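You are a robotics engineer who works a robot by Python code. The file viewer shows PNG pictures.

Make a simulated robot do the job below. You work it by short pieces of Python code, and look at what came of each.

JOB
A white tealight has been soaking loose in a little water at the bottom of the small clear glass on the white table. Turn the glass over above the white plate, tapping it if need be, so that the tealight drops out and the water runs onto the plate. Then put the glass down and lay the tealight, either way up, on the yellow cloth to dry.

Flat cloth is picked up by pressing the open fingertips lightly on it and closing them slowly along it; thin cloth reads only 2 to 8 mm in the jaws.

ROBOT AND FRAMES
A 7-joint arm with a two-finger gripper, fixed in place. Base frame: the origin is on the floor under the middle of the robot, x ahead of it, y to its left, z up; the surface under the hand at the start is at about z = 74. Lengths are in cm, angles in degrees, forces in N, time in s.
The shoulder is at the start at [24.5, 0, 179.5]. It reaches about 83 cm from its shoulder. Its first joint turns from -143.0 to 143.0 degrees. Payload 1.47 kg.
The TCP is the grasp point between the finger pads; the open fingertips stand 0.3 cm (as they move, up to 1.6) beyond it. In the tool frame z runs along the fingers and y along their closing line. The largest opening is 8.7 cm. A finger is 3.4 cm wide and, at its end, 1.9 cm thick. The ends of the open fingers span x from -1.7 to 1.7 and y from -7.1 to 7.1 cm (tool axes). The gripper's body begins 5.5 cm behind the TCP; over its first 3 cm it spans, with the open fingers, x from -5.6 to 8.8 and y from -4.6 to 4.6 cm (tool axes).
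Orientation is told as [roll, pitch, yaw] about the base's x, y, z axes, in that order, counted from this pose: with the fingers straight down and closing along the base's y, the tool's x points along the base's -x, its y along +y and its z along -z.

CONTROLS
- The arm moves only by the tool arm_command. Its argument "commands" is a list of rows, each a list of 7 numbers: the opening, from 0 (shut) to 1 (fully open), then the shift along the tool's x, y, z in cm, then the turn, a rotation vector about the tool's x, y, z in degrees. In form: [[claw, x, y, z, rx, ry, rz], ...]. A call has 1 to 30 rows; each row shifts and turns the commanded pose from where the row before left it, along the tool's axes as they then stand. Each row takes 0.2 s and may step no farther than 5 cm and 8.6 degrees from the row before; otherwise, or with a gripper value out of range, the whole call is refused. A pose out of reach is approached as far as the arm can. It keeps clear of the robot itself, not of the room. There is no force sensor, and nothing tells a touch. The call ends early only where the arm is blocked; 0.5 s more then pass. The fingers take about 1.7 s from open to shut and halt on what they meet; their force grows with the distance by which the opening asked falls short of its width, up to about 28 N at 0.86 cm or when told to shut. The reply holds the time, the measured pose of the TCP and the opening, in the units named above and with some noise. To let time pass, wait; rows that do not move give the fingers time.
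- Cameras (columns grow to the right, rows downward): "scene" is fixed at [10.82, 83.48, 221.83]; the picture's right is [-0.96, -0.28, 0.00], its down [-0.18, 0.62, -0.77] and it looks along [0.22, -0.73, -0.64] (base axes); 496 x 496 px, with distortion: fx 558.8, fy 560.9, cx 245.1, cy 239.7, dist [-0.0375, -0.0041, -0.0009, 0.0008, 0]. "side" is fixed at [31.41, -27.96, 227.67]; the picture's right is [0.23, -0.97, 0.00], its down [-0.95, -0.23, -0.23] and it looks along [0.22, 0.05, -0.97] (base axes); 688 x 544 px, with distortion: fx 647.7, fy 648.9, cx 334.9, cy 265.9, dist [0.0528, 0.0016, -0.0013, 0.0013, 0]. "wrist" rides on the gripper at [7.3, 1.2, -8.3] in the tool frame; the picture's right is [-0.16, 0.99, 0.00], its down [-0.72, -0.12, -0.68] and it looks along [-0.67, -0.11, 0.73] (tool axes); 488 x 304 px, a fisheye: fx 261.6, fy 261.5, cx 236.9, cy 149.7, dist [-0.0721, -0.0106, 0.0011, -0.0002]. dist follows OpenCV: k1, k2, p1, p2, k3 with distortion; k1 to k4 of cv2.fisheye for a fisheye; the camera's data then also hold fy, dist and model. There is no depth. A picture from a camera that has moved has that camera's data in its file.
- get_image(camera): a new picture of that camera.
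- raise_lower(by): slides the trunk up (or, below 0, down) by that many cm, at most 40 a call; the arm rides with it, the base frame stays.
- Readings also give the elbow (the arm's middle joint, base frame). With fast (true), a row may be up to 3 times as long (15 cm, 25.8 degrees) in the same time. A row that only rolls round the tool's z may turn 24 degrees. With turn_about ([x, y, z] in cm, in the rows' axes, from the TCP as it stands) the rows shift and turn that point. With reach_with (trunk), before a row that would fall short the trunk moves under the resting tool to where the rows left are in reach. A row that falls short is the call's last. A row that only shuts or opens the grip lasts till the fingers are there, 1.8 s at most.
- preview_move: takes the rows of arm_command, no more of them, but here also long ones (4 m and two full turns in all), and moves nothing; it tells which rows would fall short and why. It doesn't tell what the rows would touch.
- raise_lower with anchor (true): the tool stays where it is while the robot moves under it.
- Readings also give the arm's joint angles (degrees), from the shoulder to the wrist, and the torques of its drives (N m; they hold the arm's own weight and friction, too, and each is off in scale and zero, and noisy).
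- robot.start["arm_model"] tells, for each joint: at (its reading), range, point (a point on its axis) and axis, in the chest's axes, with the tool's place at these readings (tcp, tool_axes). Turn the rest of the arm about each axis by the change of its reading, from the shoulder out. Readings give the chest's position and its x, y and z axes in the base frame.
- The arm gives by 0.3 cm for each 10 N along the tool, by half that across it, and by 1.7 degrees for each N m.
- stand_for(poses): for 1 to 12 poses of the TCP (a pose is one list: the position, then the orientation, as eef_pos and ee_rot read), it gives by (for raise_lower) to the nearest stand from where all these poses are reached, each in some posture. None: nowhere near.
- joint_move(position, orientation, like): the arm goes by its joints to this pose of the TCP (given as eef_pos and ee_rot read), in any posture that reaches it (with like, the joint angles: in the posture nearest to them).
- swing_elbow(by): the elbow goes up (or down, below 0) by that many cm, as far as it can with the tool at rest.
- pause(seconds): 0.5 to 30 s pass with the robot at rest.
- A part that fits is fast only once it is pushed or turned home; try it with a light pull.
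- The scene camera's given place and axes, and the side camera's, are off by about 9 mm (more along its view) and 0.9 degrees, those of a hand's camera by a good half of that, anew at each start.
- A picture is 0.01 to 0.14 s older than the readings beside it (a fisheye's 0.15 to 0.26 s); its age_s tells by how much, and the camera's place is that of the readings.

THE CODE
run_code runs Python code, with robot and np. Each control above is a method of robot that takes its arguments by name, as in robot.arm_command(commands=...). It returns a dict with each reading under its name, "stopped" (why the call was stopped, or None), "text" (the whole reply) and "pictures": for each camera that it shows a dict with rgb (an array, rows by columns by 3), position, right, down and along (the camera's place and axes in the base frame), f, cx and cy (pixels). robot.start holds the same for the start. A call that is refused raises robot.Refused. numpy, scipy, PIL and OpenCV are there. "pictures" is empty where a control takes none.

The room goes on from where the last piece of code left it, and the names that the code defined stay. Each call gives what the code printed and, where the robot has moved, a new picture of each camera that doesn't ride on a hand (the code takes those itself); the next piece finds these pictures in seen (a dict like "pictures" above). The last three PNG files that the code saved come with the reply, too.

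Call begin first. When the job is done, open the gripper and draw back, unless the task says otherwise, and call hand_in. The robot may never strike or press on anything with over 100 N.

Request:
begin()

```text
The code runs in /workdir/runs/start0.
t: 0.0
eef_pos: [70.04, -3.32, 157.21]
ee_rot: [-0.1, 0.0, 0.0]
grip_width: 8.69
joint angles: [44.7, 37.4, -25.0, 3.7, 19.0, -39.3, 12.4]
joint torques: [-0.31, 8.4, 2.43, 3.27, -0.01, 0.0, -0.01]
elbow: [54.58, -6.6, 175.83]
trunk travel left (down, up): [-108.5, 15.5]
chest position: [-0.06, -0.04, 170.92]
chest axes: [[1.0, 0.0, 0.0], [0.0, 1.0, 0.0], [0.0, 0.0, 1.0]]
at 0 s; pictures: scene, side
```

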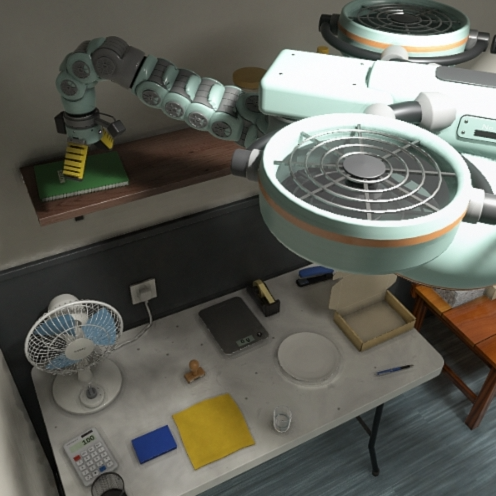

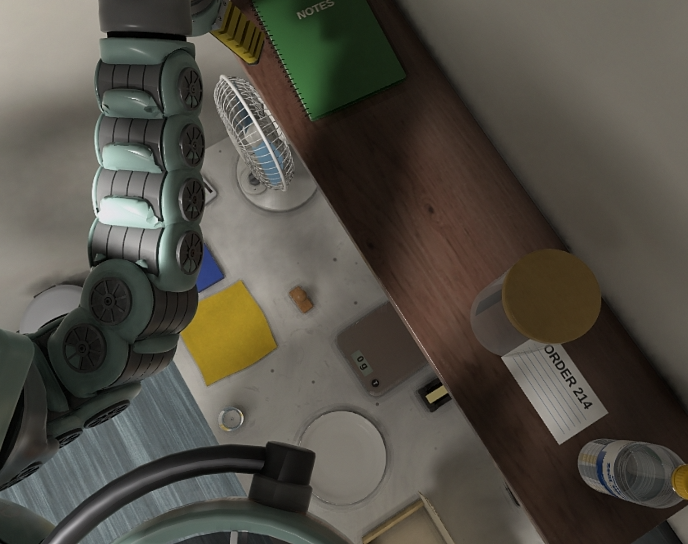

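```python
import json, os
from PIL import Image
import cv2
print({k:v for k,v in robot.start.items() if k not in ('pictures','text')})
for k,p in robot.start['pictures'].items():
    print(k,{a:b for a,b in p.items() if a!='rgb'})
w=robot.get_image(camera='wrist')
print(w.keys()); 
for k,p in w['pictures'].items():
    print(k,{a:b for a,b in p.items() if a!='rgb'})
def save(rgb,name,s=2,box=None):
    im=Image.fromarray(rgb)
    if box: im=im.crop(box)
    im.resize((int(im.width*s),int(im.height*s)),Image.BICUBIC).save(name)
save(w['pictures']['wrist']['rgb'],'w.png')
save(robot.start['pictures']['scene']['rgb'],'s.png',4,(150,270,450,496))
save(robot.start['pictures']['side']['rgb'],'d.png',4,(160,270,460,544))
```

```text
{'stopped': None, 't': 0.0, 'eef_pos': [70.04, -3.32, 157.21], 'ee_rot': [-0.1, 0.0, 0.0], 'grip_width': 8.69, 'joint angles': [44.7, 37.4, -25.0, 3.7, 19.0, -39.3, 12.4], 'joint torques': [-0.31, 8.4, 2.43, 3.27, -0.01, 0.0, -0.01], 'elbow': [54.58, -6.6, 175.83], 'trunk travel left (down, up)': [-108.5, 15.5], 'chest position': [-0.06, -0.04, 170.92], 'chest axes': [[1.0, 0.0, 0.0], [0.0, 1.0, 0.0], [0.0, 0.0, 1.0]], 'arm_model': {'at': [44.67, 37.35, -25.0, 3.69, 19.01, -39.34, 12.44], 'range': [[-141.0, 141.0], [-24.0, 37.0], [-36.0, 36.0], [-17.0, 37.0], [-164.0, 164.0], [-39.0, 39.0], [-172.0, 172.0]], 'point': [[24.5, 0.0, 8.5], [29.75, -5.19, -4.97], [37.05, -9.61, -1.61], [54.51, -6.78, 4.56], [58.56, -5.9, 6.77], [70.12, -3.36, 4.47], [70.12, -3.37, -1.53]], 'axis': [[0.0, 0.0, -1.0], [-2.1091, -2.1335, 0.0], [0.534, -0.5279, -1.8537], [0.2122, -3.8251, 1.1505], [0.8626, 0.189, 0.4693], [0.6421, -2.9305, 0.0001], [-0.0007, -0.0002, -1.0]], 'slides': [False, False, False, False, False, False, False], 'tcp': [70.11, -3.37, -13.77], 'tool_axes':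 [[-1.0, 0.0014, 0.0007], [0.0014, 1.0, -0.0002], [-0.0007, -0.0002, -1.0]]}}
scene {'position': array([ 10.82,  83.48, 221.83]), 'right': array([-0.9587, -0.2844,  0.    ]), 'down': array([-0.1829,  0.6166, -0.7658]), 'along': array([ 0.2178, -0.7341, -0.6431]), 'f': 558.8, 'cx': 245.1, 'cy': 239.7, 'fy': 560.9, 'dist': array([-0.0375, -0.0041, -0.0009,  0.0008,  0.    ]), 'model': 'radial', 'age_s': 0.018}
wrist {'position': array([ 62.84,  -2.18, 165.49]), 'right': array([0.1588, 0.9873, 0.0016]), 'down': array([ 0.7246, -0.1176,  0.6791]), 'along': array([ 0.6706, -0.1066, -0.734 ]), 'f': 261.6, 'cx': 236.9, 'cy': 149.7, 'fy': 261.5, 'dist': array([-0.0721, -0.0106,  0.0011, -0.0002]), 'model': 'fisheye', 'age_s': 0.228}
side {'position': array([ 31.41, -27.96, 227.67]), 'right': array([ 0.2332, -0.9724,  0.    ]), 'down': array([-0.9467, -0.227 , -0.2286]), 'along': array([ 0.2223,  0.0533, -0.9735]), 'f': 647.7, 'cx': 334.9, 'cy': 265.9, 'fy': 648.9, 'dist': array([ 0.0528,  0.0016, -0.0013,  0.0013,  0.    ]), 'model': 'radial', 'age_s': 0.031}
dict_keys(['stopped', 'text', 'taken', 'pictures'])
wrist {'position': array([ 62.84,  -2.18, 165.49]), 'right': array([0.1588, 0.9873, 0.0016]), 'down': array([ 0.7246, -0.1176,  0.6791]), 'along': array([ 0.6706, -0.1066, -0.734 ]), 'f': 261.6, 'cx': 236.9, 'cy': 149.7, 'fy': 261.5, 'dist': array([-0.0721, -0.0106,  0.0011, -0.0002]), 'model': 'fisheye', 'age_s': 0.228}
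at 0 s; pictures: w.png, s.png, d.png
```

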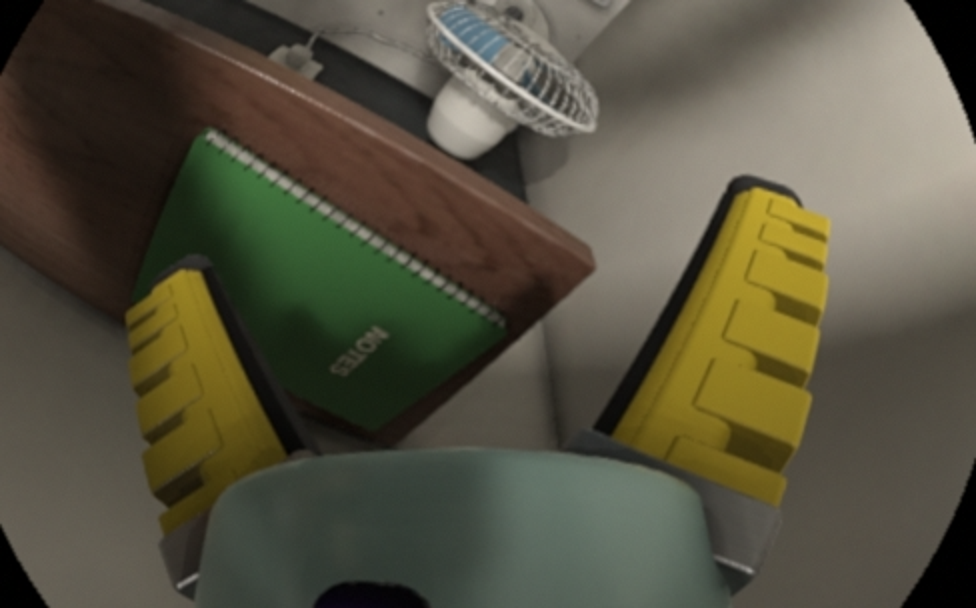

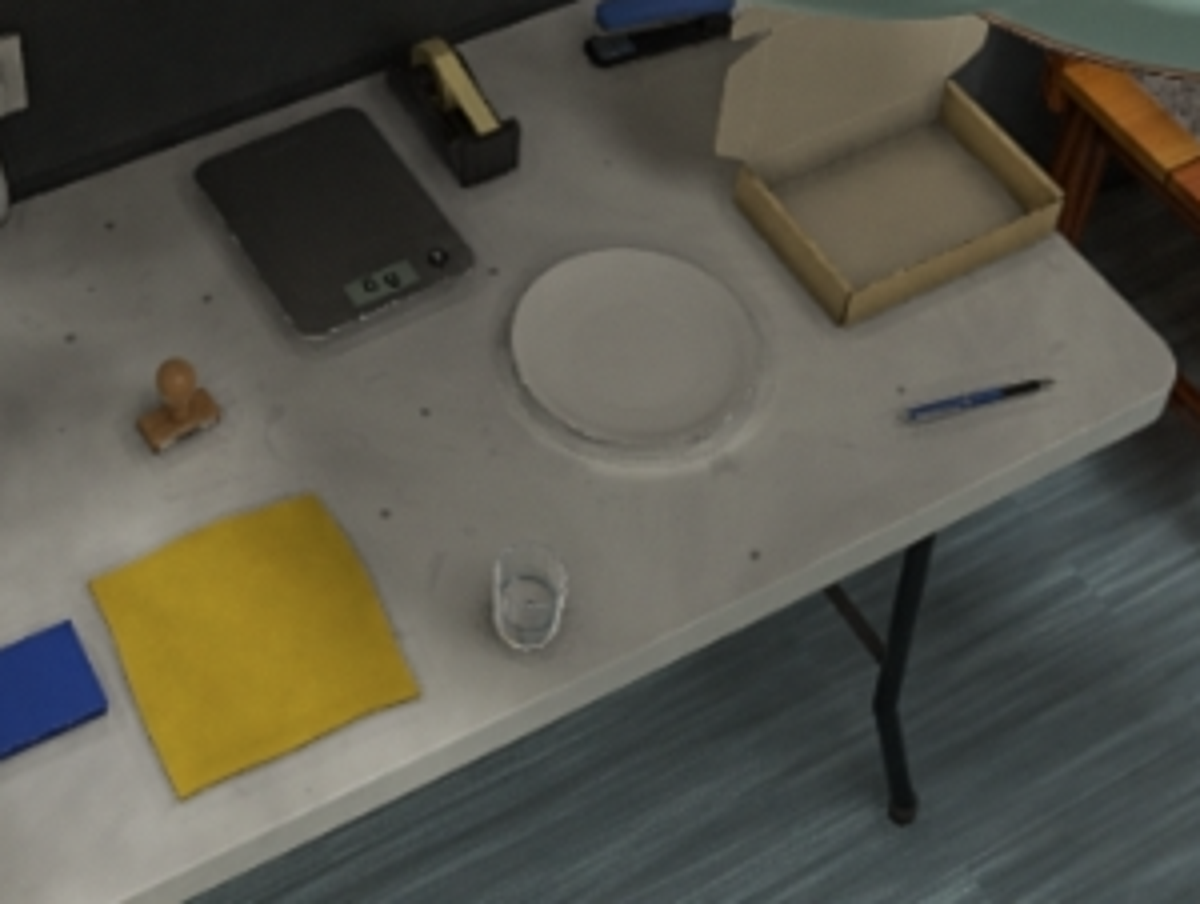

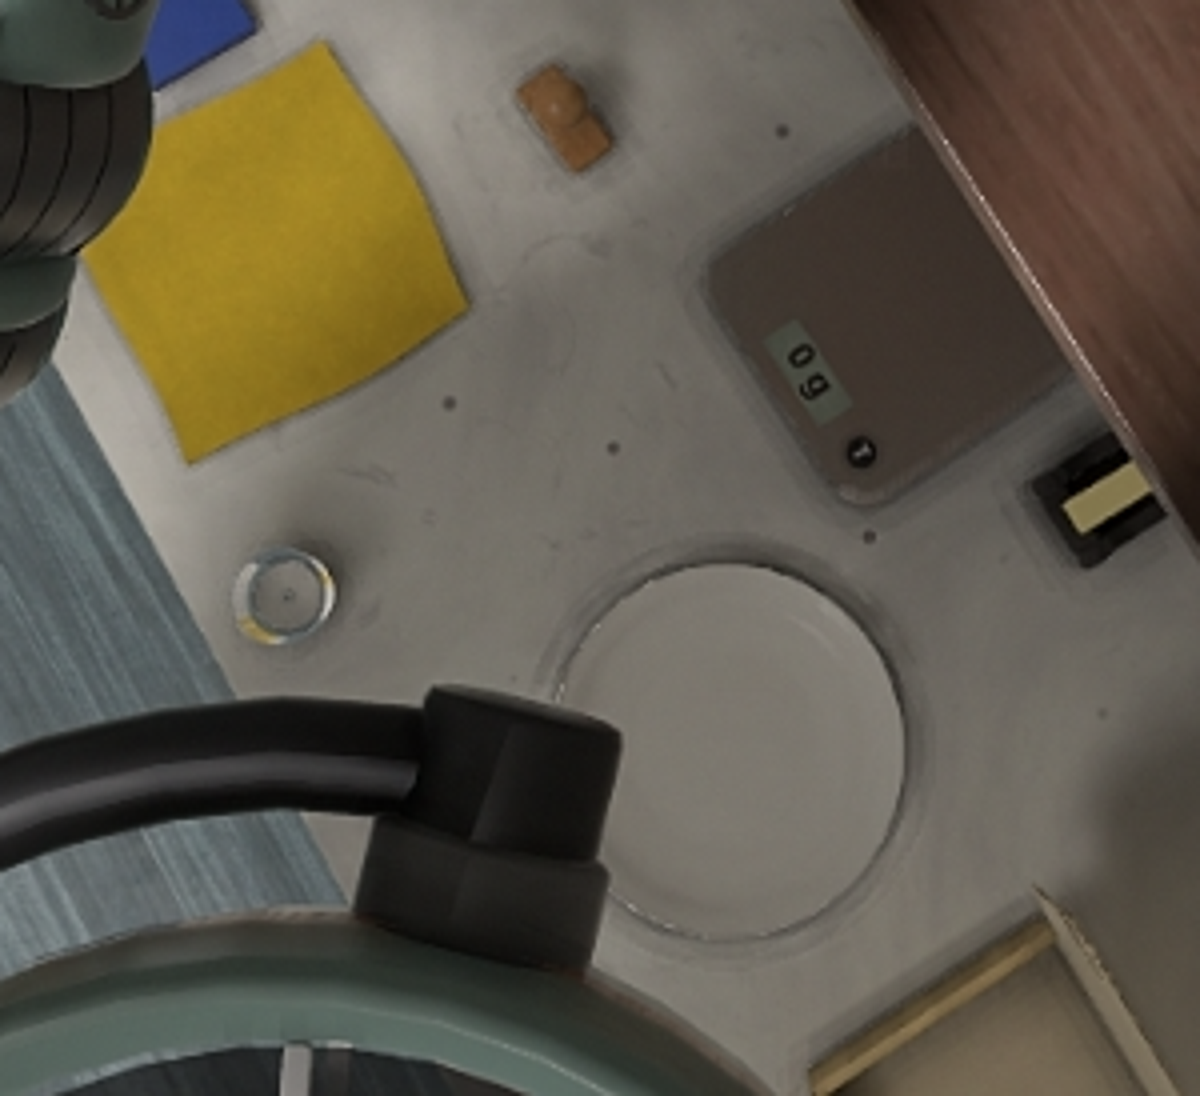

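```python
from scipy.spatial.transform import Rotation as Rot
def ray(p,u,v):
    K=np.array([[p['f'],0,p['cx']],[0,p.get('fy',p['f']),p['cy']],[0,0,1.]])
    pt=np.array([[[u,v]]],float)
    if p['model']=='fisheye': n=cv2.fisheye.undistortPoints(pt,K,np.array(p['dist'],float))[0,0]
    else: n=cv2.undistortPoints(pt,K,np.array(p['dist'],float))[0,0]
    d=n[0]*np.array(p['right'])+n[1]*np.array(p['down'])+np.array(p['along'])
    return np.array(p['position'],float),d/np.linalg.norm(d)
def onz(p,u,v,z):
    o,d=ray(p,u,v); return o+d*(z-o[2])/d[2]
def tri(*obs):
    A=np.zeros((3,3));b=np.zeros(3);rs=[]
    for p,u,v in obs:
        o,d=ray(p,u,v);M=np.eye(3)-np.outer(d,d);A+=M;b+=M@o;rs.append((o,M))
    x=np.linalg.solve(A,b); return x,[round(float(np.linalg.norm(M@(x-o))),2) for o,M in rs]
def proj(p,X):
    X=np.atleast_2d(X).astype(float)-p['position']
    c=np.stack([X@p['right'],X@p['down'],X@p['along']],1)
    K=np.array([[p['f'],0,p['cx']],[0,p.get('fy',p['f']),p['cy']],[0,0,1.]])
    if p['model']=='fisheye': return cv2.fisheye.projectPoints(c[None],np.zeros(3),np.zeros(3),K,np.array(p['dist'],float))[0][0]
    return cv2.projectPoints(c,np.zeros(3),np.zeros(3),K,np.array(p['dist'],float))[0][:,0]
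np.set_printoptions(precision=2,suppress=True,linewidth=150)
S=robot.start['pictures']['scene'];D=robot.start['pictures']['side'];W=w['pictures']['wrist']
s=lambda u,v:(S,150+u/4-.5,270+v/4-.5)
d=lambda u,v:(D,160+u/4-.5,270+v/4-.5)
for n,a,b in [('cloth1',(420,695),(189,463)),('cloth2',(315,493),(470,303)),('cloth3',(90,583),(323,42)),('dot1',(385,513),(449,403)),('dot2',(425,412),(613,448)),('dot3',(492,271),(869,537)),('dot4',(207,298),(782,131)),('plate',(636,345),(728,750)),('glass',(528,600),(287,597)),('btn',(437,258),(861,452))]:
    print(n,tri(s(*a),d(*b)))
print('notebook',tri((S,127,181),(D,312,120)),tri((S,118,153),(D,406,77)))
print('nb', tri((D,312,120),(W,104,65)))
for u,v in [(28,368),(38,395),(60,480),(444,365),(430,380),(170,490),(330,265)]: print('table',u,v,onz(S,u,v,74))
```

```text
cloth1 (array([31.94,  2.42, 76.29]), [0.16, 0.16])
cloth2 (array([ 44.28, -11.05,  76.99]), [0.04, 0.04])
cloth3 (array([57.39,  1.34, 77.37]), [0.22, 0.22])
dot1 (array([ 38.62, -11.24,  76.44]), [0.11, 0.11])
dot2 (array([ 38.29, -21.07,  76.43]), [0.05, 0.05])
dot3 (array([ 36.82, -36.46,  76.45]), [0.0, 0.0])
dot4 (array([ 58.42, -26.35,  77.22]), [0.09, 0.09])
plate (array([ 23.65, -31.3 ,  77.64]), [0.09, 0.09])
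glass (array([26.14, -5.48, 79.01]), [0.13, 0.13])
btn (array([ 41.22, -34.89,  78.41]), [0.01, 0.01])
notebook (array([ 69.49, -15.62, 146.19]), [0.39, 0.39]) (array([ 78.03, -26.83, 146.25]), [0.16, 0.16])
nb (array([ 69.12, -15.57, 145.38]), [0.29, 0.29])
table 28 368 [110.25  -3.08  74.  ]
table 38 395 [101.44   5.    74.  ]
table 60 480 [80.57 27.3  74.  ]
table 444 365 [-19.41 -42.91  74.  ]
table 430 380 [-15.26 -35.6   74.  ]
table 170 490 [50.55 21.02 74.  ]
table 330 265 [ 24.73 -80.01  74.  ]
at 0 s; pictures: none, as the robot has not moved
```

```python
def mirror(p):
    q=dict(p); M=np.array([1,-1,1.])
    for k in('position','right','down','along'): q[k]=np.array(p[k])*M
    return q
print('rotor hub',tri((S,366,165),(mirror(S),405,18)))
for uv in [(258,175),(468,190),(365,115),(355,238)]:
    print(uv,onz(S,*uv,183))
n=np.array([.652,-.758,0]);t=np.array([.758,.652,0])
for uv in [(300,160),(380,282),(440,375),(520,510),(220,45)]:
    P=onz(D,*uv,144.5);print('shelf',P,P@n,P@t)
for uv in [(180,370),(220,440)]:
    P=onz(D,*uv,76);print('edge',P,P@n,P@t)
print('fan',tri((S,75,337),(D,255,130)))
save(S['rgb'],'s.png',2);save(D['rgb'],'d.png',2)
print(robot.start['text'])
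```

```text
rotor hub (array([ 12.67,  26.64, 186.78]), [0.38, 0.38])
(258, 175) [ 25.99  26.66 183.  ]
(468, 190) [  0.66  22.5  183.  ]
(365, 115) [ 15.12   6.82 183.  ]
(355, 238) [ 12.61  35.49 183.  ]
shelf [ 63.74 -15.29 144.5 ] 53.1488013953272 38.34320174578433
shelf [ 49.68 -29.66 144.5 ] 54.87028505867747 18.31625446702566
shelf [ 39.73 -39.64 144.5 ] 55.94835038894888 4.273821484040451
shelf [ 26.36 -51.98 144.5 ] 56.58641448076548 -13.907249425375412
shelf [ 77.87  -0.01 144.5 ] 50.781063804383024 59.019004295647854
edge [33.7   9.41 76.  ] 14.837196348856518 31.6754385391209
edge [20.86 -3.84 76.  ] 16.51286648625976 13.307027180678624
fan (array([ 83.71,   1.51, 103.79]), [0.03, 0.03])
t: 0.0
eef_pos: [70.04, -3.32, 157.21]
ee_rot: [-0.1, 0.0, 0.0]
grip_width: 8.69
joint angles: [44.7, 37.4, -25.0, 3.7, 19.0, -39.3, 12.4]
joint torques: [-0.31, 8.4, 2.43, 3.27, -0.01, 0.0, -0.01]
elbow: [54.58, -6.6, 175.83]
trunk travel left (down, up): [-108.5, 15.5]
chest position: [-0.06, -0.04, 170.92]
chest axes: [[1.0, 0.0, 0.0], [0.0, 1.0, 0.0], [0.0, 0.0, 1.0]]
at 0 s; pictures: s.png, d.png
```

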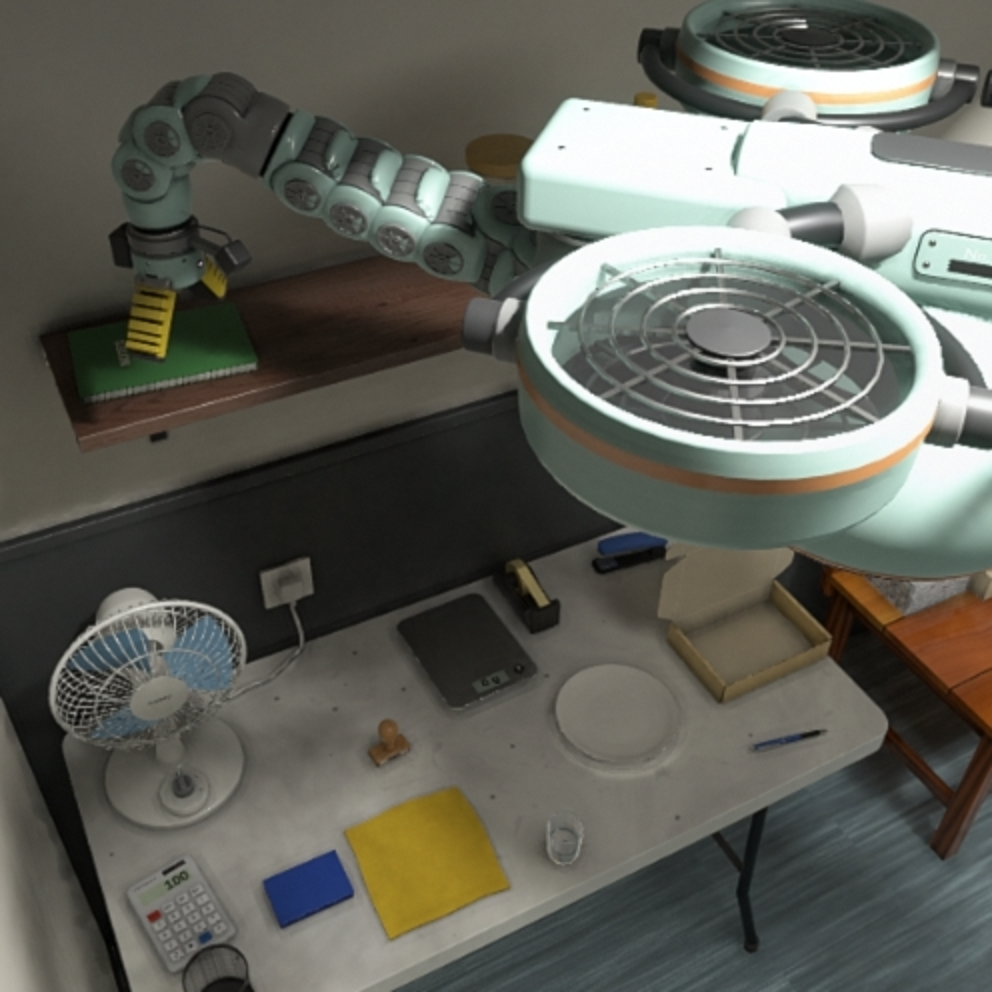

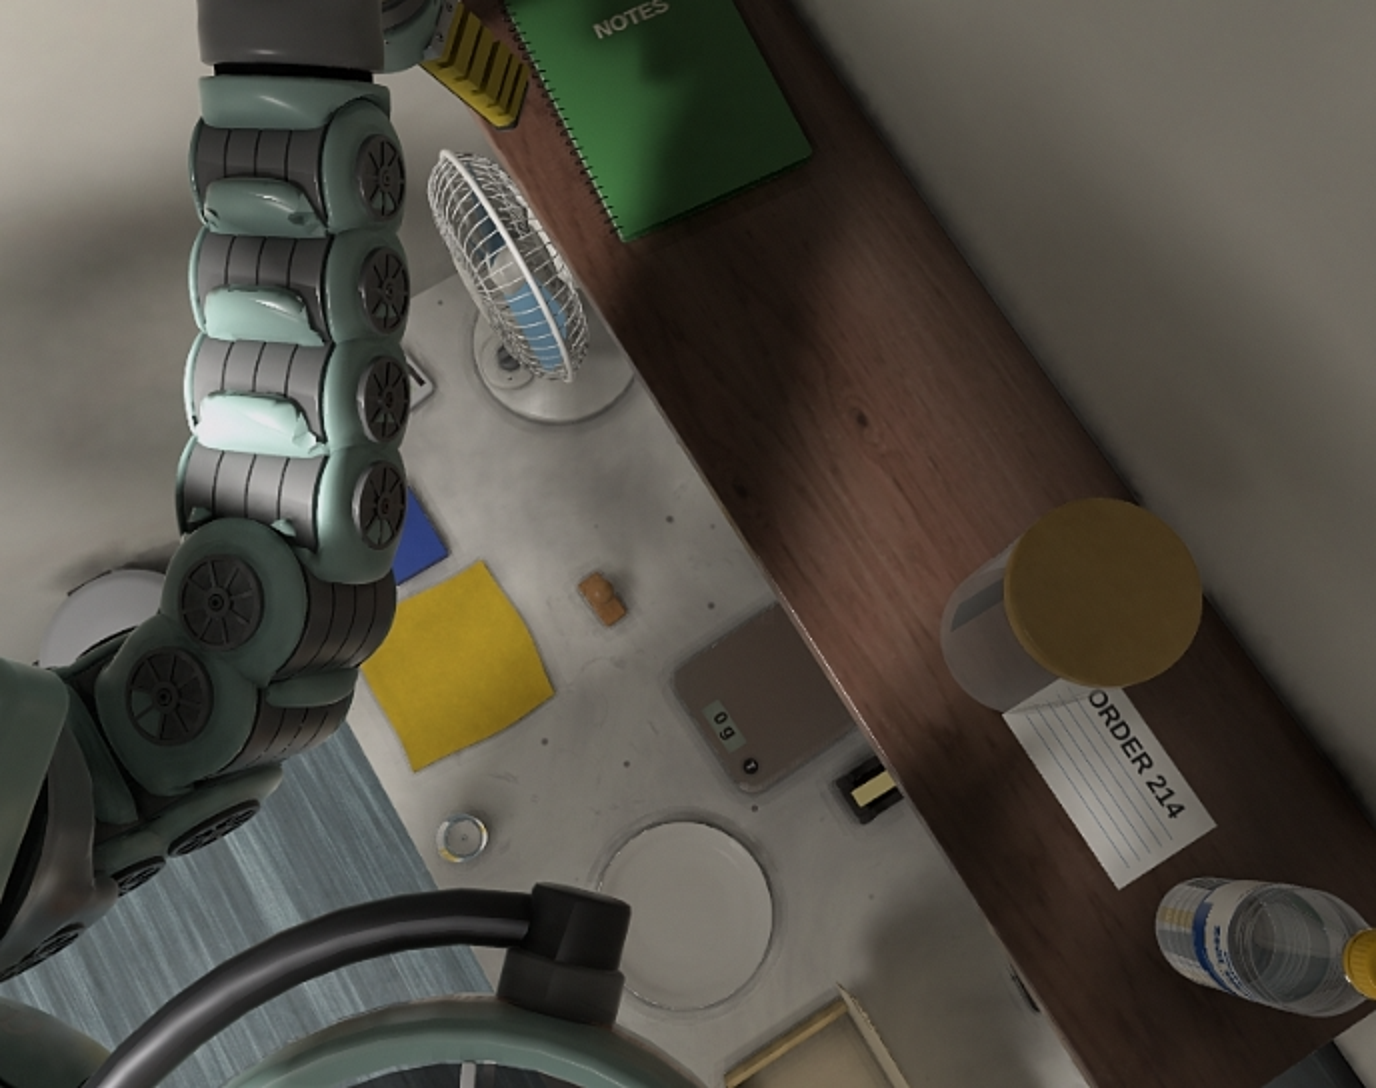

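```python
R0=np.diag([-1.,1,-1])
def RofE(e): return Rot.from_euler('xyz',e,degrees=True).as_matrix()@R0
def EofR(R): return Rot.from_matrix(R@R0.T).as_euler('xyz',degrees=True)
st=dict(robot.start); LOG=[dict(robot.start)]
def upd(r,quiet=False):
    global st
    if 'eef_pos' in r:
        st=r; LOG.append({k:v for k,v in r.items() if k!='pictures'})
    if not quiet: print('t',r.get('t'),'pos',r.get('eef_pos'),'rot',r.get('ee_rot'),'grip',r.get('grip_width'),'q',r.get('joint angles'),'chest',r.get('chest position'),'STOP' if r.get('stopped') else '',r.get('stopped') or '')
    return r
def cur(): return np.array(st['eef_pos'],float),RofE(st['ee_rot'])
def rows_between(p0,Ra,p1,Rb,g,step=3.,ang=6.,n=None):
    p0=np.array(p0,float);p1=np.array(p1,float)
    rv=Rot.from_matrix(Ra.T@Rb).as_rotvec()
    if n is None: n=max(1,int(np.ceil(max(np.linalg.norm(p1-p0)/step,np.degrees(np.linalg.norm(rv))/ang))))
    rows=[];R=Ra.copy()
    for i in range(n):
        rows.append([float(g)]+[float(x) for x in R.T@(p1-p0)/n]+[float(x) for x in np.degrees(rv/n)])
        R=R@Rot.from_rotvec(rv/n).as_matrix()
    return rows
def prev(p1,Rb,g=1,**k):
    p0,Ra=cur(); r=robot.preview_move(commands=rows_between(p0,Ra,p1,Rb,g,**k)); print(r['text']); return r
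def go(p1,Rb=None,g=1,step=3.,ang=6.,quiet=False,**k):
    p0,Ra=cur()
    if Rb is None: Rb=Ra
    rows=rows_between(p0,Ra,p1,Rb,g,step,ang)
    for i in range(0,len(rows),30):
        r=upd(robot.arm_command(commands=rows[i:i+30],**k),quiet)
        if r['stopped']: print(r['text']);break
    return r
am=robot.start['arm_model']
print(proj(S,np.array(am['point'])+robot.start['chest position'])*2)
print(proj(D,np.array(am['point'])+robot.start['chest position'])*2)
prev([48,8,140],RofE([0,0,0]))
prev([52,10,152],RofE([0,0,0]))
def Rside(az,down,roll=0):
    # tool z heads to azimuth az, 'down' degrees below the horizontal, camera (tool x) on top at roll 0
    a=np.radians(az);dn=np.radians(down)
    z=np.array([np.cos(a)*np.cos(dn),np.sin(a)*np.cos(dn),-np.sin(dn)])
    x=np.array([np.cos(a)*np.sin(dn),np.sin(a)*np.sin(dn),np.cos(dn)])
    return np.stack([x,np.cross(z,x),z],1)@Rot.from_euler('z',roll,degrees=True).as_matrix()
def pose(p,R): return [float(x) for x in p]+[float(x) for x in EofR(R)]
for az in(-49,-70,-90):
  for dn in (0,15):
    r=robot.stand_for(poses=[pose([26,-5,78],Rside(az,dn)),pose([23,-31,84],Rside(az,15,90)),pose([23,-31,84],Rside(az,10,180))])
    print(az,dn,r['text'])
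```

```text
[[620.57 216.27]
 [566.04 315.66]
 [504.7  250.88]
 [319.97 181.11]
 [274.19 157.79]
 [155.9  177.47]
 [167.25 234.12]]
[[-140.76  849.99]
 [ 187.96  758.56]
 [ 306.52  617.75]
 [ 322.8   195.23]
 [ 316.39   80.26]
 [ 348.11 -124.66]
 [ 377.54  -37.67]]
would fall short: row 2, 3, 4, 5, 6, 7, 8, 9, 10, 11 (row 2: joint 2, 3, 6 at its end (1 is at the shoulder); short by 0.9 cm and 0.0 degrees; the last pose is in reach with the trunk moved by 5.0 cm; with reach_with the robot looks for a place from which the rows are in reach)
would fall short: row 2, 3, 4, 5, 6, 7, 8 (row 2: joint 2, 6 at its end (1 is at the shoulder); short by 2.9 cm and 0.0 degrees; the last pose is in reach with the trunk moved by 15.0 cm; with reach_with the robot looks for a place from which the rows are in reach)
code4:46: UserWarning: Gimbal lock detected. Setting third angle to zero since it is not possible to uniquely determine all angles.
  r=robot.stand_for(poses=[pose([26,-5,78],Rside(az,dn)),pose([23,-31,84],Rside(az,15,90)),pose([23,-31,84],Rside(az,10,180))])
-49 0 by: -50.0
-49 15 by: -50.0
-70 0 by: -50.0
-70 15 by: -50.0
-90 0 by: -50.0
-90 15 by: -50.0
at 0 s; pictures: scene, side
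```

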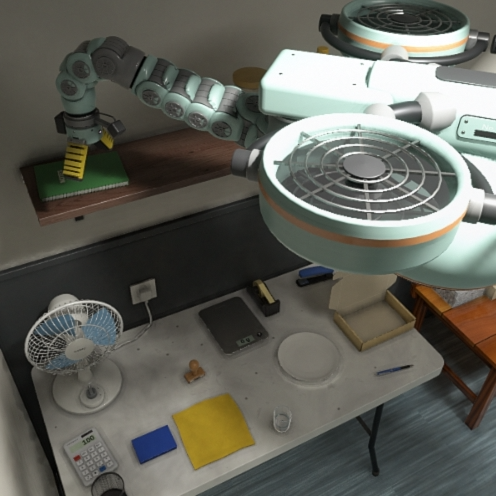

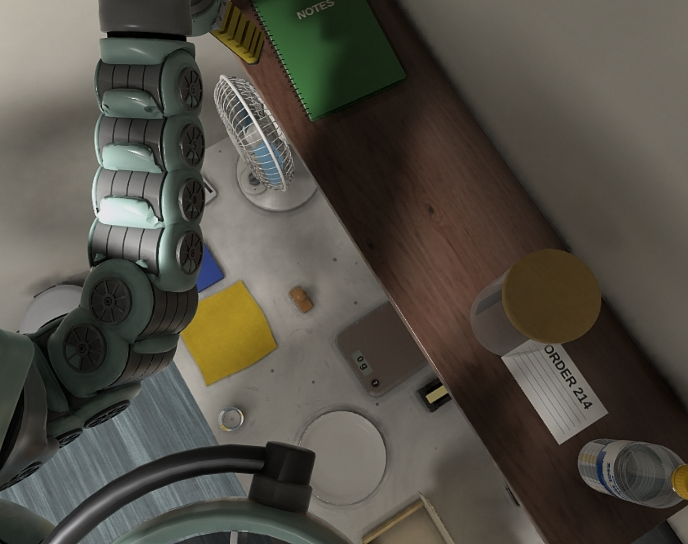

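```python
import warnings; warnings.filterwarnings('ignore')
from scipy.optimize import least_squares
def rx(a): c,s_=np.cos(a),np.sin(a); return np.array([[1,0,0],[0,c,-s_],[0,s_,c]])
def ry(a): c,s_=np.cos(a),np.sin(a); return np.array([[c,0,s_],[0,1,0],[-s_,0,c]])
def rz(a): c,s_=np.cos(a),np.sin(a); return np.array([[c,-s_,0],[s_,c,0],[0,0,1]])
SG=[-1,-1,-1,-1,-1,-1,-1]; OFF=np.eye(3)
def fk(q,cz=0.,pts=False,sg=None):
    sg=sg or SG
    q=np.radians(q)*sg; p=np.array([24.5,0,cz]); R=rz(q[0]); P=[p.copy()]; dn=np.array([0,0,-1.])
    for i in range(3): R=R@ry(q[1]); p=p+R@dn*4.7; P.append(p)
    for i in range(2): R=R@rx(q[2]); p=p+R@dn*4.7; P.append(p)
    for i in range(4): R=R@ry(q[3]); p=p+R@dn*4.7; P.append(p)
    R=R@rz(q[4]); p=p+R@dn*4.8; P.append(p)
    for i in range(3): R=R@ry(q[5]); p=p+R@dn*(4.7 if i<2 else 6.0); P.append(p)
    R=R@rz(q[6]); p=p+R@dn*12.24; P.append(p)
    return (p,R@OFF,np.array(P)) if pts else (p,R@OFF)
import itertools
best=[]
for sg in itertools.product([-1,1],repeat=6):
    sg=[-1]+list(sg)
    p,R=fk(am['at'],sg=sg); 
    best.append((np.linalg.norm(p-am['tcp']),sg,R.round(2).tolist()))
best.sort(key=lambda x:x[0])
for b in best[:6]: print(b)
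```

```text
(np.float64(0.018434463868148787), [-1, -1, -1, -1, -1, -1, -1], [[1.0, 0.0, 0.0], [-0.0, 1.0, 0.0], [-0.0, -0.0, 1.0]])
(np.float64(0.018434463868148787), [-1, -1, -1, -1, -1, -1, 1], [[0.91, -0.42, 0.0], [0.42, 0.91, 0.0], [-0.0, 0.0, 1.0]])
(np.float64(13.080413220954755), [-1, -1, -1, 1, -1, -1, -1], [[0.87, 0.14, 0.47], [-0.15, 0.99, -0.01], [-0.47, -0.06, 0.88]])
(np.float64(13.080413220954755), [-1, -1, -1, 1, -1, -1, 1], [[0.85, -0.24, 0.47], [0.28, 0.96, -0.01], [-0.45, 0.14, 0.88]])
(np.float64(15.433518801748383), [-1, -1, -1, -1, 1, -1, -1], [[0.95, 0.33, -0.03], [-0.26, 0.8, 0.55], [0.2, -0.51, 0.83]])
(np.float64(15.433518801748383), [-1, -1, -1, -1, 1, -1, 1], [[0.99, -0.1, -0.03], [0.1, 0.83, 0.55], [-0.03, -0.55, 0.83]])
at 0 s; pictures: none, as the robot has not moved
```

```python
OFF=R0.copy()
LIM=np.array(am['range'])
def ik(p,R,cz,q0,wreg=0.02,marg=1.0):
    q0=np.clip(np.array(q0,float),LIM[:,0]+marg+.01,LIM[:,1]-marg-.01)
    wv=np.array([1,3,2,4,1,3,1.])
    def f(q):
        pp,RR=fk(q,cz)
        return np.r_[pp-p,np.degrees(Rot.from_matrix(R.T@RR).as_rotvec())*.5,wreg*(q-q0)*wv*.1]
    r=least_squares(f,q0,bounds=(LIM[:,0]+marg,LIM[:,1]-marg))
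    return r.x,np.linalg.norm(r.fun[:6])
def rows_path(poses,g):
    p0,Ra=cur();rows=[]
    for p1,Rb in poses:
        rows+=rows_between(p0,Ra,p1,Rb,g,4.5,8.);p0,Ra=p1,Rb
    return rows
cz=st['chest position'][2]
q0=np.array(st['joint angles']);qa=q0.copy();qa[0]=22;qa[1]=35;qa[5]=-37
qb=np.array([10,14,-5,3,5,-17,5.])
path=[fk(q0+(qa-q0)*s_,cz) for s_ in np.linspace(0,1,7)[1:]]+[fk(qa+(qb-qa)*s_,cz) for s_ in np.linspace(0,1,15)[1:]]
for p,R in path: print(p,EofR(R),round(p@n,1),round(p@t,1))
rows=rows_path(path,1);print(len(rows))
print(robot.preview_move(commands=rows[:30])['text'])
```

```text
[ 70.55  -0.11 156.67] [ 1.   -0.51  3.71] 46.1 53.4
[ 70.66   3.21 156.08] [ 2.09 -0.78  7.45] 43.6 55.7
[ 70.53   6.56 155.5 ] [ 3.18 -1.05 11.17] 41.0 57.7
[ 70.14   9.9  154.93] [ 4.27 -1.31 14.86] 38.2 59.6
[ 69.5   13.22 154.36] [ 5.36 -1.58 18.53] 35.3 61.3
[ 68.61  16.51 153.79] [ 6.45 -1.83 22.17] 32.2 62.8
[ 69.86  16.64 151.82] [ 9.93 -3.12 19.64] 32.9 63.8
[ 70.97  16.62 149.61] [13.02 -4.04 16.84] 33.7 64.6
[ 71.91  16.43 147.15] [15.66 -4.62 13.88] 34.4 65.2
[ 72.63  16.08 144.46] [17.83 -4.89 10.83] 35.2 65.5
[ 73.1   15.58 141.54] [19.48 -4.91  7.75] 35.9 65.6
[ 73.28  14.93 138.41] [20.61 -4.71  4.73] 36.5 65.3
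[ 73.13  14.12 135.1 ] [21.19 -4.38  1.81] 37.0 64.6
[ 72.62  13.17 131.67] [21.23 -3.95 -0.95] 37.4 63.6
[ 71.73  12.07 128.14] [20.75 -3.5  -3.5 ] 37.6 62.2
[ 70.45  10.84 124.59] [19.78 -3.05 -5.8 ] 37.7 60.5
[ 68.78   9.46 121.05] [18.34 -2.65 -7.82] 37.7 58.3
[ 66.71   7.94 117.6 ] [16.48 -2.32 -9.5 ] 37.5 55.7
[ 64.28   6.29 114.3 ] [ 14.24  -2.07 -10.81] 37.1 52.8
[ 61.49   4.51 111.19] [ 11.69  -1.89 -11.73] 36.7 49.5
21
every row is in reach
at 0 s; pictures: scene, side
```

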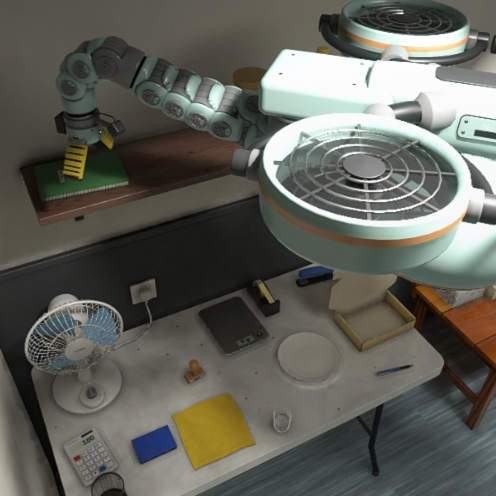

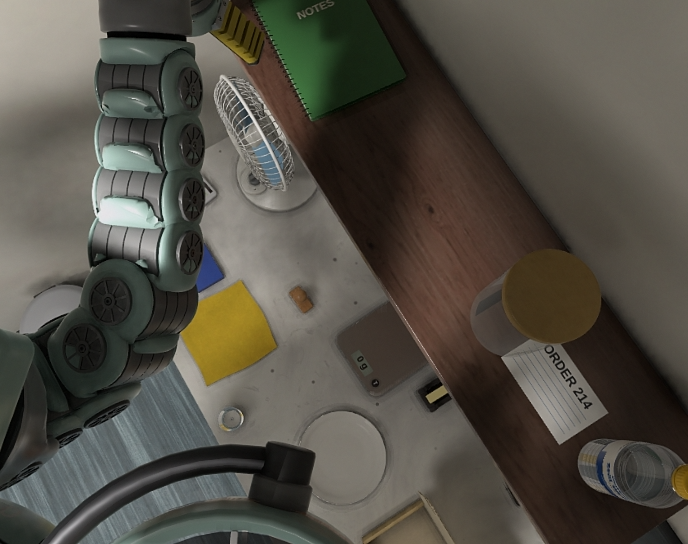

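```python
qa=q0.copy();qa[0]=22;qa[1]=35;qa[5]=-37
qm=np.array([10,26,-12,-6,10,-26,10.])
qb=np.array([5,17,-3,-10,3,-8,3.])
path=[fk(q0+(qa-q0)*s_,cz) for s_ in np.linspace(0,1,7)[1:]]+[fk(qa+(qm-qa)*s_,cz) for s_ in np.linspace(0,1,11)[1:]]+[fk(qm+(qb-qm)*s_,cz) for s_ in np.linspace(0,1,9)[1:]]
for p,R in path: print(p,EofR(R),round(p@n,1),round(p@t,1),round(np.linalg.norm(p-[83.7,1.5,104]),1))
rows=rows_path(path,1);print(len(rows))
print(robot.preview_move(commands=rows[:30])['text'])
```

```text
[ 70.55  -0.11 156.67] [ 1.   -0.51  3.71] 46.1 53.4 54.3
[ 70.66   3.21 156.08] [ 2.09 -0.78  7.45] 43.6 55.7 53.7
[ 70.53   6.56 155.5 ] [ 3.18 -1.05 11.17] 41.0 57.7 53.4
[ 70.14   9.9  154.93] [ 4.27 -1.31 14.86] 38.2 59.6 53.4
[ 69.5   13.22 154.36] [ 5.36 -1.58 18.53] 35.3 61.3 53.6
[ 68.61  16.51 153.79] [ 6.45 -1.83 22.17] 32.2 62.8 54.1
[ 68.93  16.04 151.24] [ 8.22  0.18 19.64] 32.8 62.7 51.6
[ 68.99  15.55 148.52] [ 9.66  2.43 17.25] 33.2 62.4 49.0
[ 68.75  15.02 145.68] [10.76  4.88 15.01] 33.4 61.9 46.3
[ 68.2   14.45 142.73] [11.52  7.51 12.91] 33.5 61.1 43.7
[ 67.33  13.86 139.73] [11.96 10.27 10.95] 33.4 60.1 41.2
[ 66.12  13.23 136.7 ] [12.09 13.15  9.1 ] 33.1 58.7 38.9
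[ 64.58  12.56 133.69] [11.91 16.11  7.37] 32.6 57.1 37.0
[ 62.7   11.85 130.74] [11.46 19.14  5.72] 31.9 55.3 35.5
[ 60.49  11.1  127.91] [10.73 22.22  4.15] 31.0 53.1 34.7
[ 57.97  10.31 125.22] [ 9.75 25.33  2.63] 30.0 50.7 34.5
[ 57.06   9.84 122.27] [ 9.77 23.82  1.08] 29.7 49.7 33.4
[ 55.9    9.23 119.4 ] [ 9.51 22.31 -0.38] 29.5 48.4 32.7
[ 54.51   8.49 116.64] [ 9.   20.8  -1.72] 29.1 46.9 32.6
[ 52.89   7.63 114.02] [ 8.28 19.29 -2.89] 28.7 45.1 33.0
[ 51.04   6.65 111.56] [ 7.36 17.78 -3.86] 28.2 43.0 33.9
[ 48.99   5.56 109.28] [ 6.29 16.26 -4.6 ] 27.7 40.8 35.3
[ 46.75   4.37 107.22] [ 5.08 14.74 -5.1 ] 27.2 38.3 37.2
[ 44.34   3.08 105.39] [ 3.76 13.23 -5.35] 26.6 35.6 39.4
24
every row is in reach
at 0 s; pictures: scene, side
```

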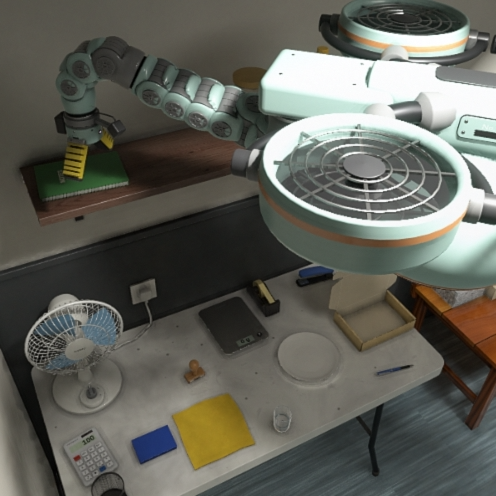

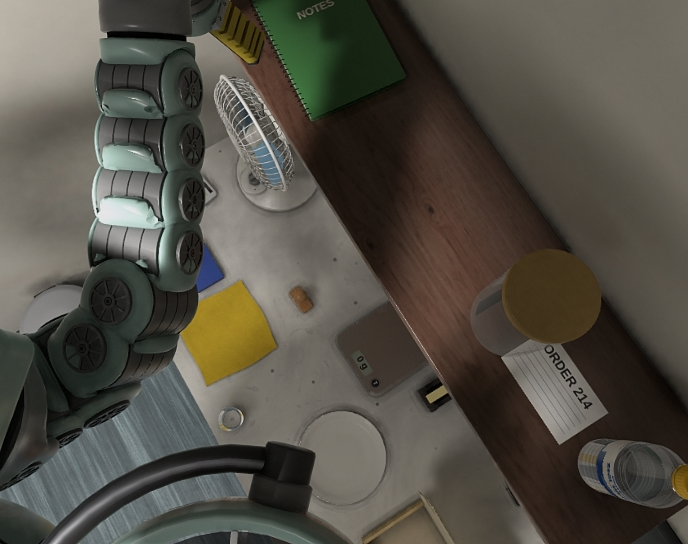

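```python
r=upd(robot.arm_command(commands=rows[:6]))
r=upd(robot.arm_command(commands=rows_path(path[6:],1)))
print(fk(st['joint angles'],st['chest position'][2])[0])
PICS={}
def wr(name,s=2):
    p=robot.get_image(camera='wrist')['pictures']['wrist'];p['tcp']=cur();PICS[name]=p;save(p['rgb'],name+'.png',s);return p
wr('w1')
```

```text
t 1.8 pos [68.73, 16.59, 153.87] rot [6.4, -1.9, 22.1] grip 8.69 q [21.3, 36.3, -24.5, 2.6, 21.6, -36.5, 12.1] chest [-0.08, 0.04, 170.08]  
t 5.9 pos [44.29, 3.01, 105.48] rot [4.0, 13.4, -5.6] grip 8.69 q [10.7, 16.3, -5.1, -9.1, -4.3, -8.7, 7.6] chest [0.02, -0.01, 171.21]  
[ 44.36   3.15 105.42]
at 6 s; pictures: scene, side, w1.png
```

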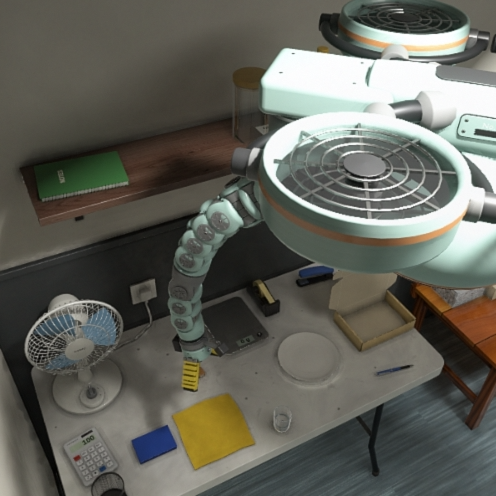

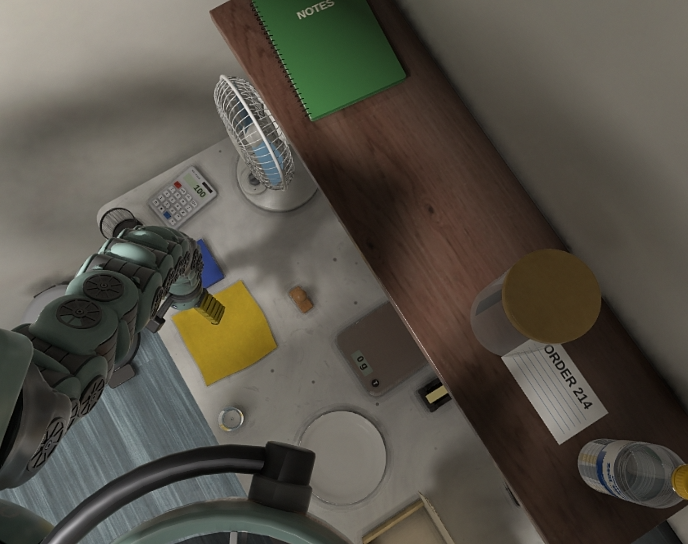

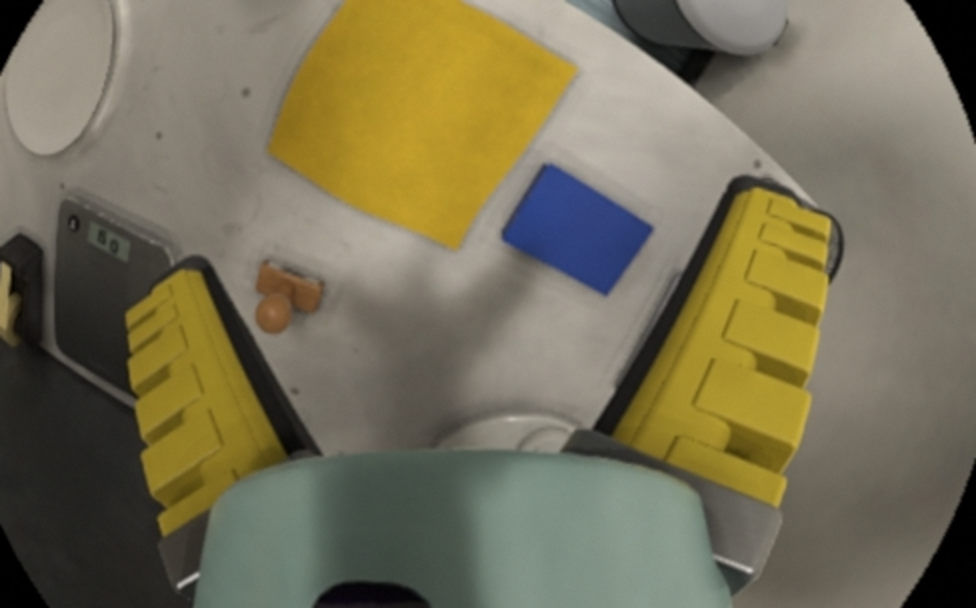

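```python
rng=np.random.default_rng(0)
def allik(p,R,cz,N=25):
    out=[]
    for i in range(N):
        q,e=ik(p,R,cz,rng.uniform(LIM[:,0],LIM[:,1]),wreg=0.002)
        if e<.1: out.append(q)
    return out
def margin(q): return np.min(np.minimum(q-LIM[:,0],LIM[:,1]-q)*np.array([1,3,2,4,1,3,1.]))
for czz in (115,121,127,133):
  for az in (-49,-75):
    sols=allik(np.array([26,-5.5,78.5]),Rside(az,3),czz)
    sols.sort(key=lambda q:-margin(q))
    print(czz,az,len(sols))
    for q in sols[:4]: print('   ',q,round(margin(q)))
```

```text
115 -49 0
115 -75 0
121 -49 15
    [ -26.68  -16.51  -24.21   16.83 -147.88  -32.57  -27.84] 16
    [ -45.09  -13.71  -26.66   16.33 -135.3   -36.41  -31.63] 8
    [  74.57  -19.93   14.08   18.67   -1.47   25.15 -165.95] 6
    [-52.61 -12.48 -27.12  16.35  50.45  38.   147.25] 3
121 -75 16
    [ 15.09 -17.48 -21.86  17.71  21.87  29.15 153.27] 19
    [ 26.37 -18.68 -19.02  18.3   15.88  27.26 157.58] 14
    [-13.4  -13.5  -25.91  16.83  40.87  34.76 145.06] 13
    [-18.55 -12.7  -26.17  16.83  44.77  35.83 143.98] 10
127 -49 19
    [-129.51   14.89   -2.7   -10.71    2.1   -29.6     3.92] 11
    [-132.29   14.94   -1.85  -10.75    3.75  -29.57    2.74] 9
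    [-12.84 -11.69 -14.92   9.27  42.27  34.96 163.66] 8
    [ -8.95 -12.14 -14.11   9.42  39.3   34.38 164.24] 8
127 -75 21
    [-79.09  14.24  -7.57 -10.86 -15.78 -30.1   10.58] 25
    [-65.95  13.3  -10.98 -10.38 -24.44 -31.47  14.95] 23
    [  15.44  -11.14  -15.29    9.61 -140.4   -34.26  -19.72] 14
    [ 23.37 -12.05 -13.81   9.88  33.45  33.13 161.78] 10
133 -49 0
133 -75 0
at 6 s; pictures: none, as the robot has not moved
```

```python
qC,e=ik(np.array([25.,0,84.]),Rside(-75,25),131,[-79,14,-7.6,-11,-16,-30,10]);print(qC,e)
p,R,P=fk(qC,st['chest position'][2],True);print(p,EofR(R));print(P)
r=upd(robot.joint_move(position=[float(x) for x in p],orientation=[float(x) for x in EofR(R)],like=[float(x) for x in qC]))
r=upd(robot.raise_lower(by=-15))
wr('w2')
```

```text
[-14.11  14.04 -31.58 -16.   -43.53 -31.24  31.95] 1.1341156981703837
[ 24.81   0.68 123.63] [  0.03  66.35 105.  ]
[[ 24.5    0.   171.21]
 [ 25.61   0.28 166.65]
 [ 27.75   0.82 162.5 ]
 [ 30.81   1.59 159.02]
 [ 32.81   4.63 156.05]
 [ 33.17   9.04 154.47]
 [ 32.58  13.05 152.09]
 [ 31.09  16.34 149.08]
 [ 28.82  18.66 145.69]
 [ 25.93  19.84 142.17]
 [ 22.99  21.03 138.57]
 [ 21.    19.91 134.46]
 [ 20.49  16.82 130.95]
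 [ 21.91  11.51 128.55]
 [ 24.81   0.68 123.63]]
t 8.3 pos [24.89, 0.74, 123.72] rot [-0.3, 66.4, 104.6] grip 8.69 q [-16.0, 14.9, -32.2, -16.3, -40.0, -30.6, 31.9] chest [0.11, 0.04, 170.81]  
t 10.7 pos [24.84, 0.64, 108.78] rot [-0.3, 66.5, 104.5] grip 8.69 q [-14.0, 14.5, -32.5, -16.4, -41.3, -31.0, 32.4] chest [0.06, -0.14, 155.83]
at 11 s; pictures: scene, side, w2.png
```

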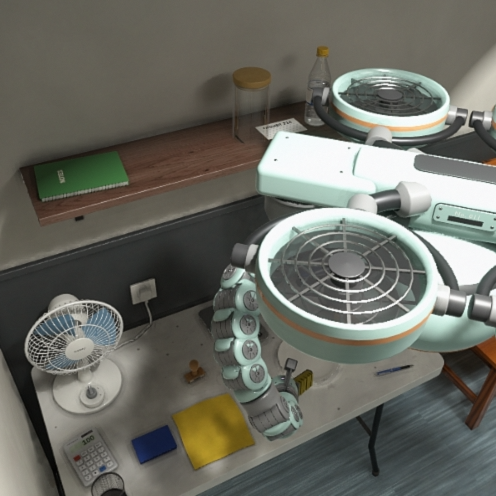

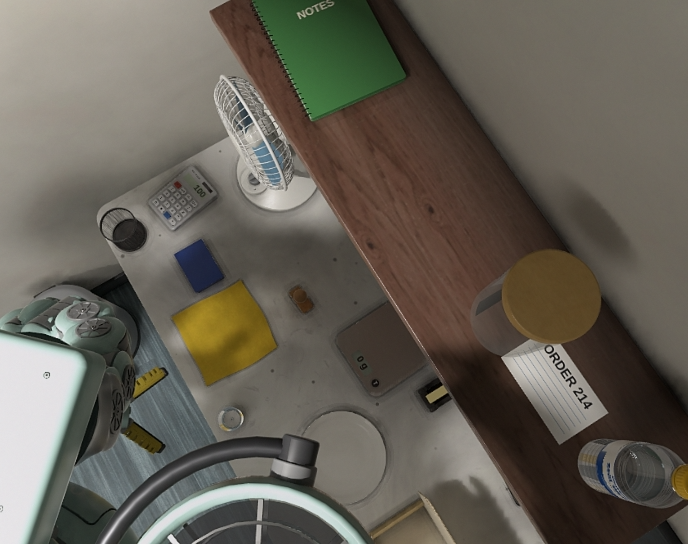

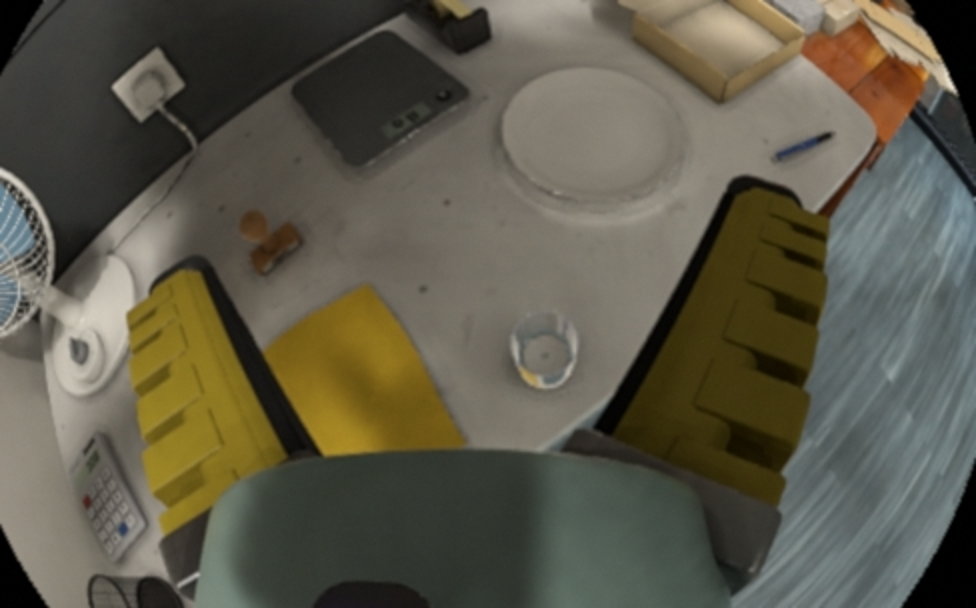

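```python
r=upd(robot.raise_lower(by=-15))
p=wr('w3')
w1,w2,w3=PICS['w1'],PICS['w2'],PICS['w3']
save(w2['rgb'],'c2.png',8,(240,140,305,205))
```

```text
t 13.2 pos [24.89, 0.64, 93.63] rot [-0.4, 66.3, 104.5] grip 8.69 q [-14.2, 14.5, -32.4, -16.3, -41.3, -31.0, 32.3] chest [0.02, -0.0, 140.79]
at 13 s; pictures: scene, side, w3.png, c2.png
```

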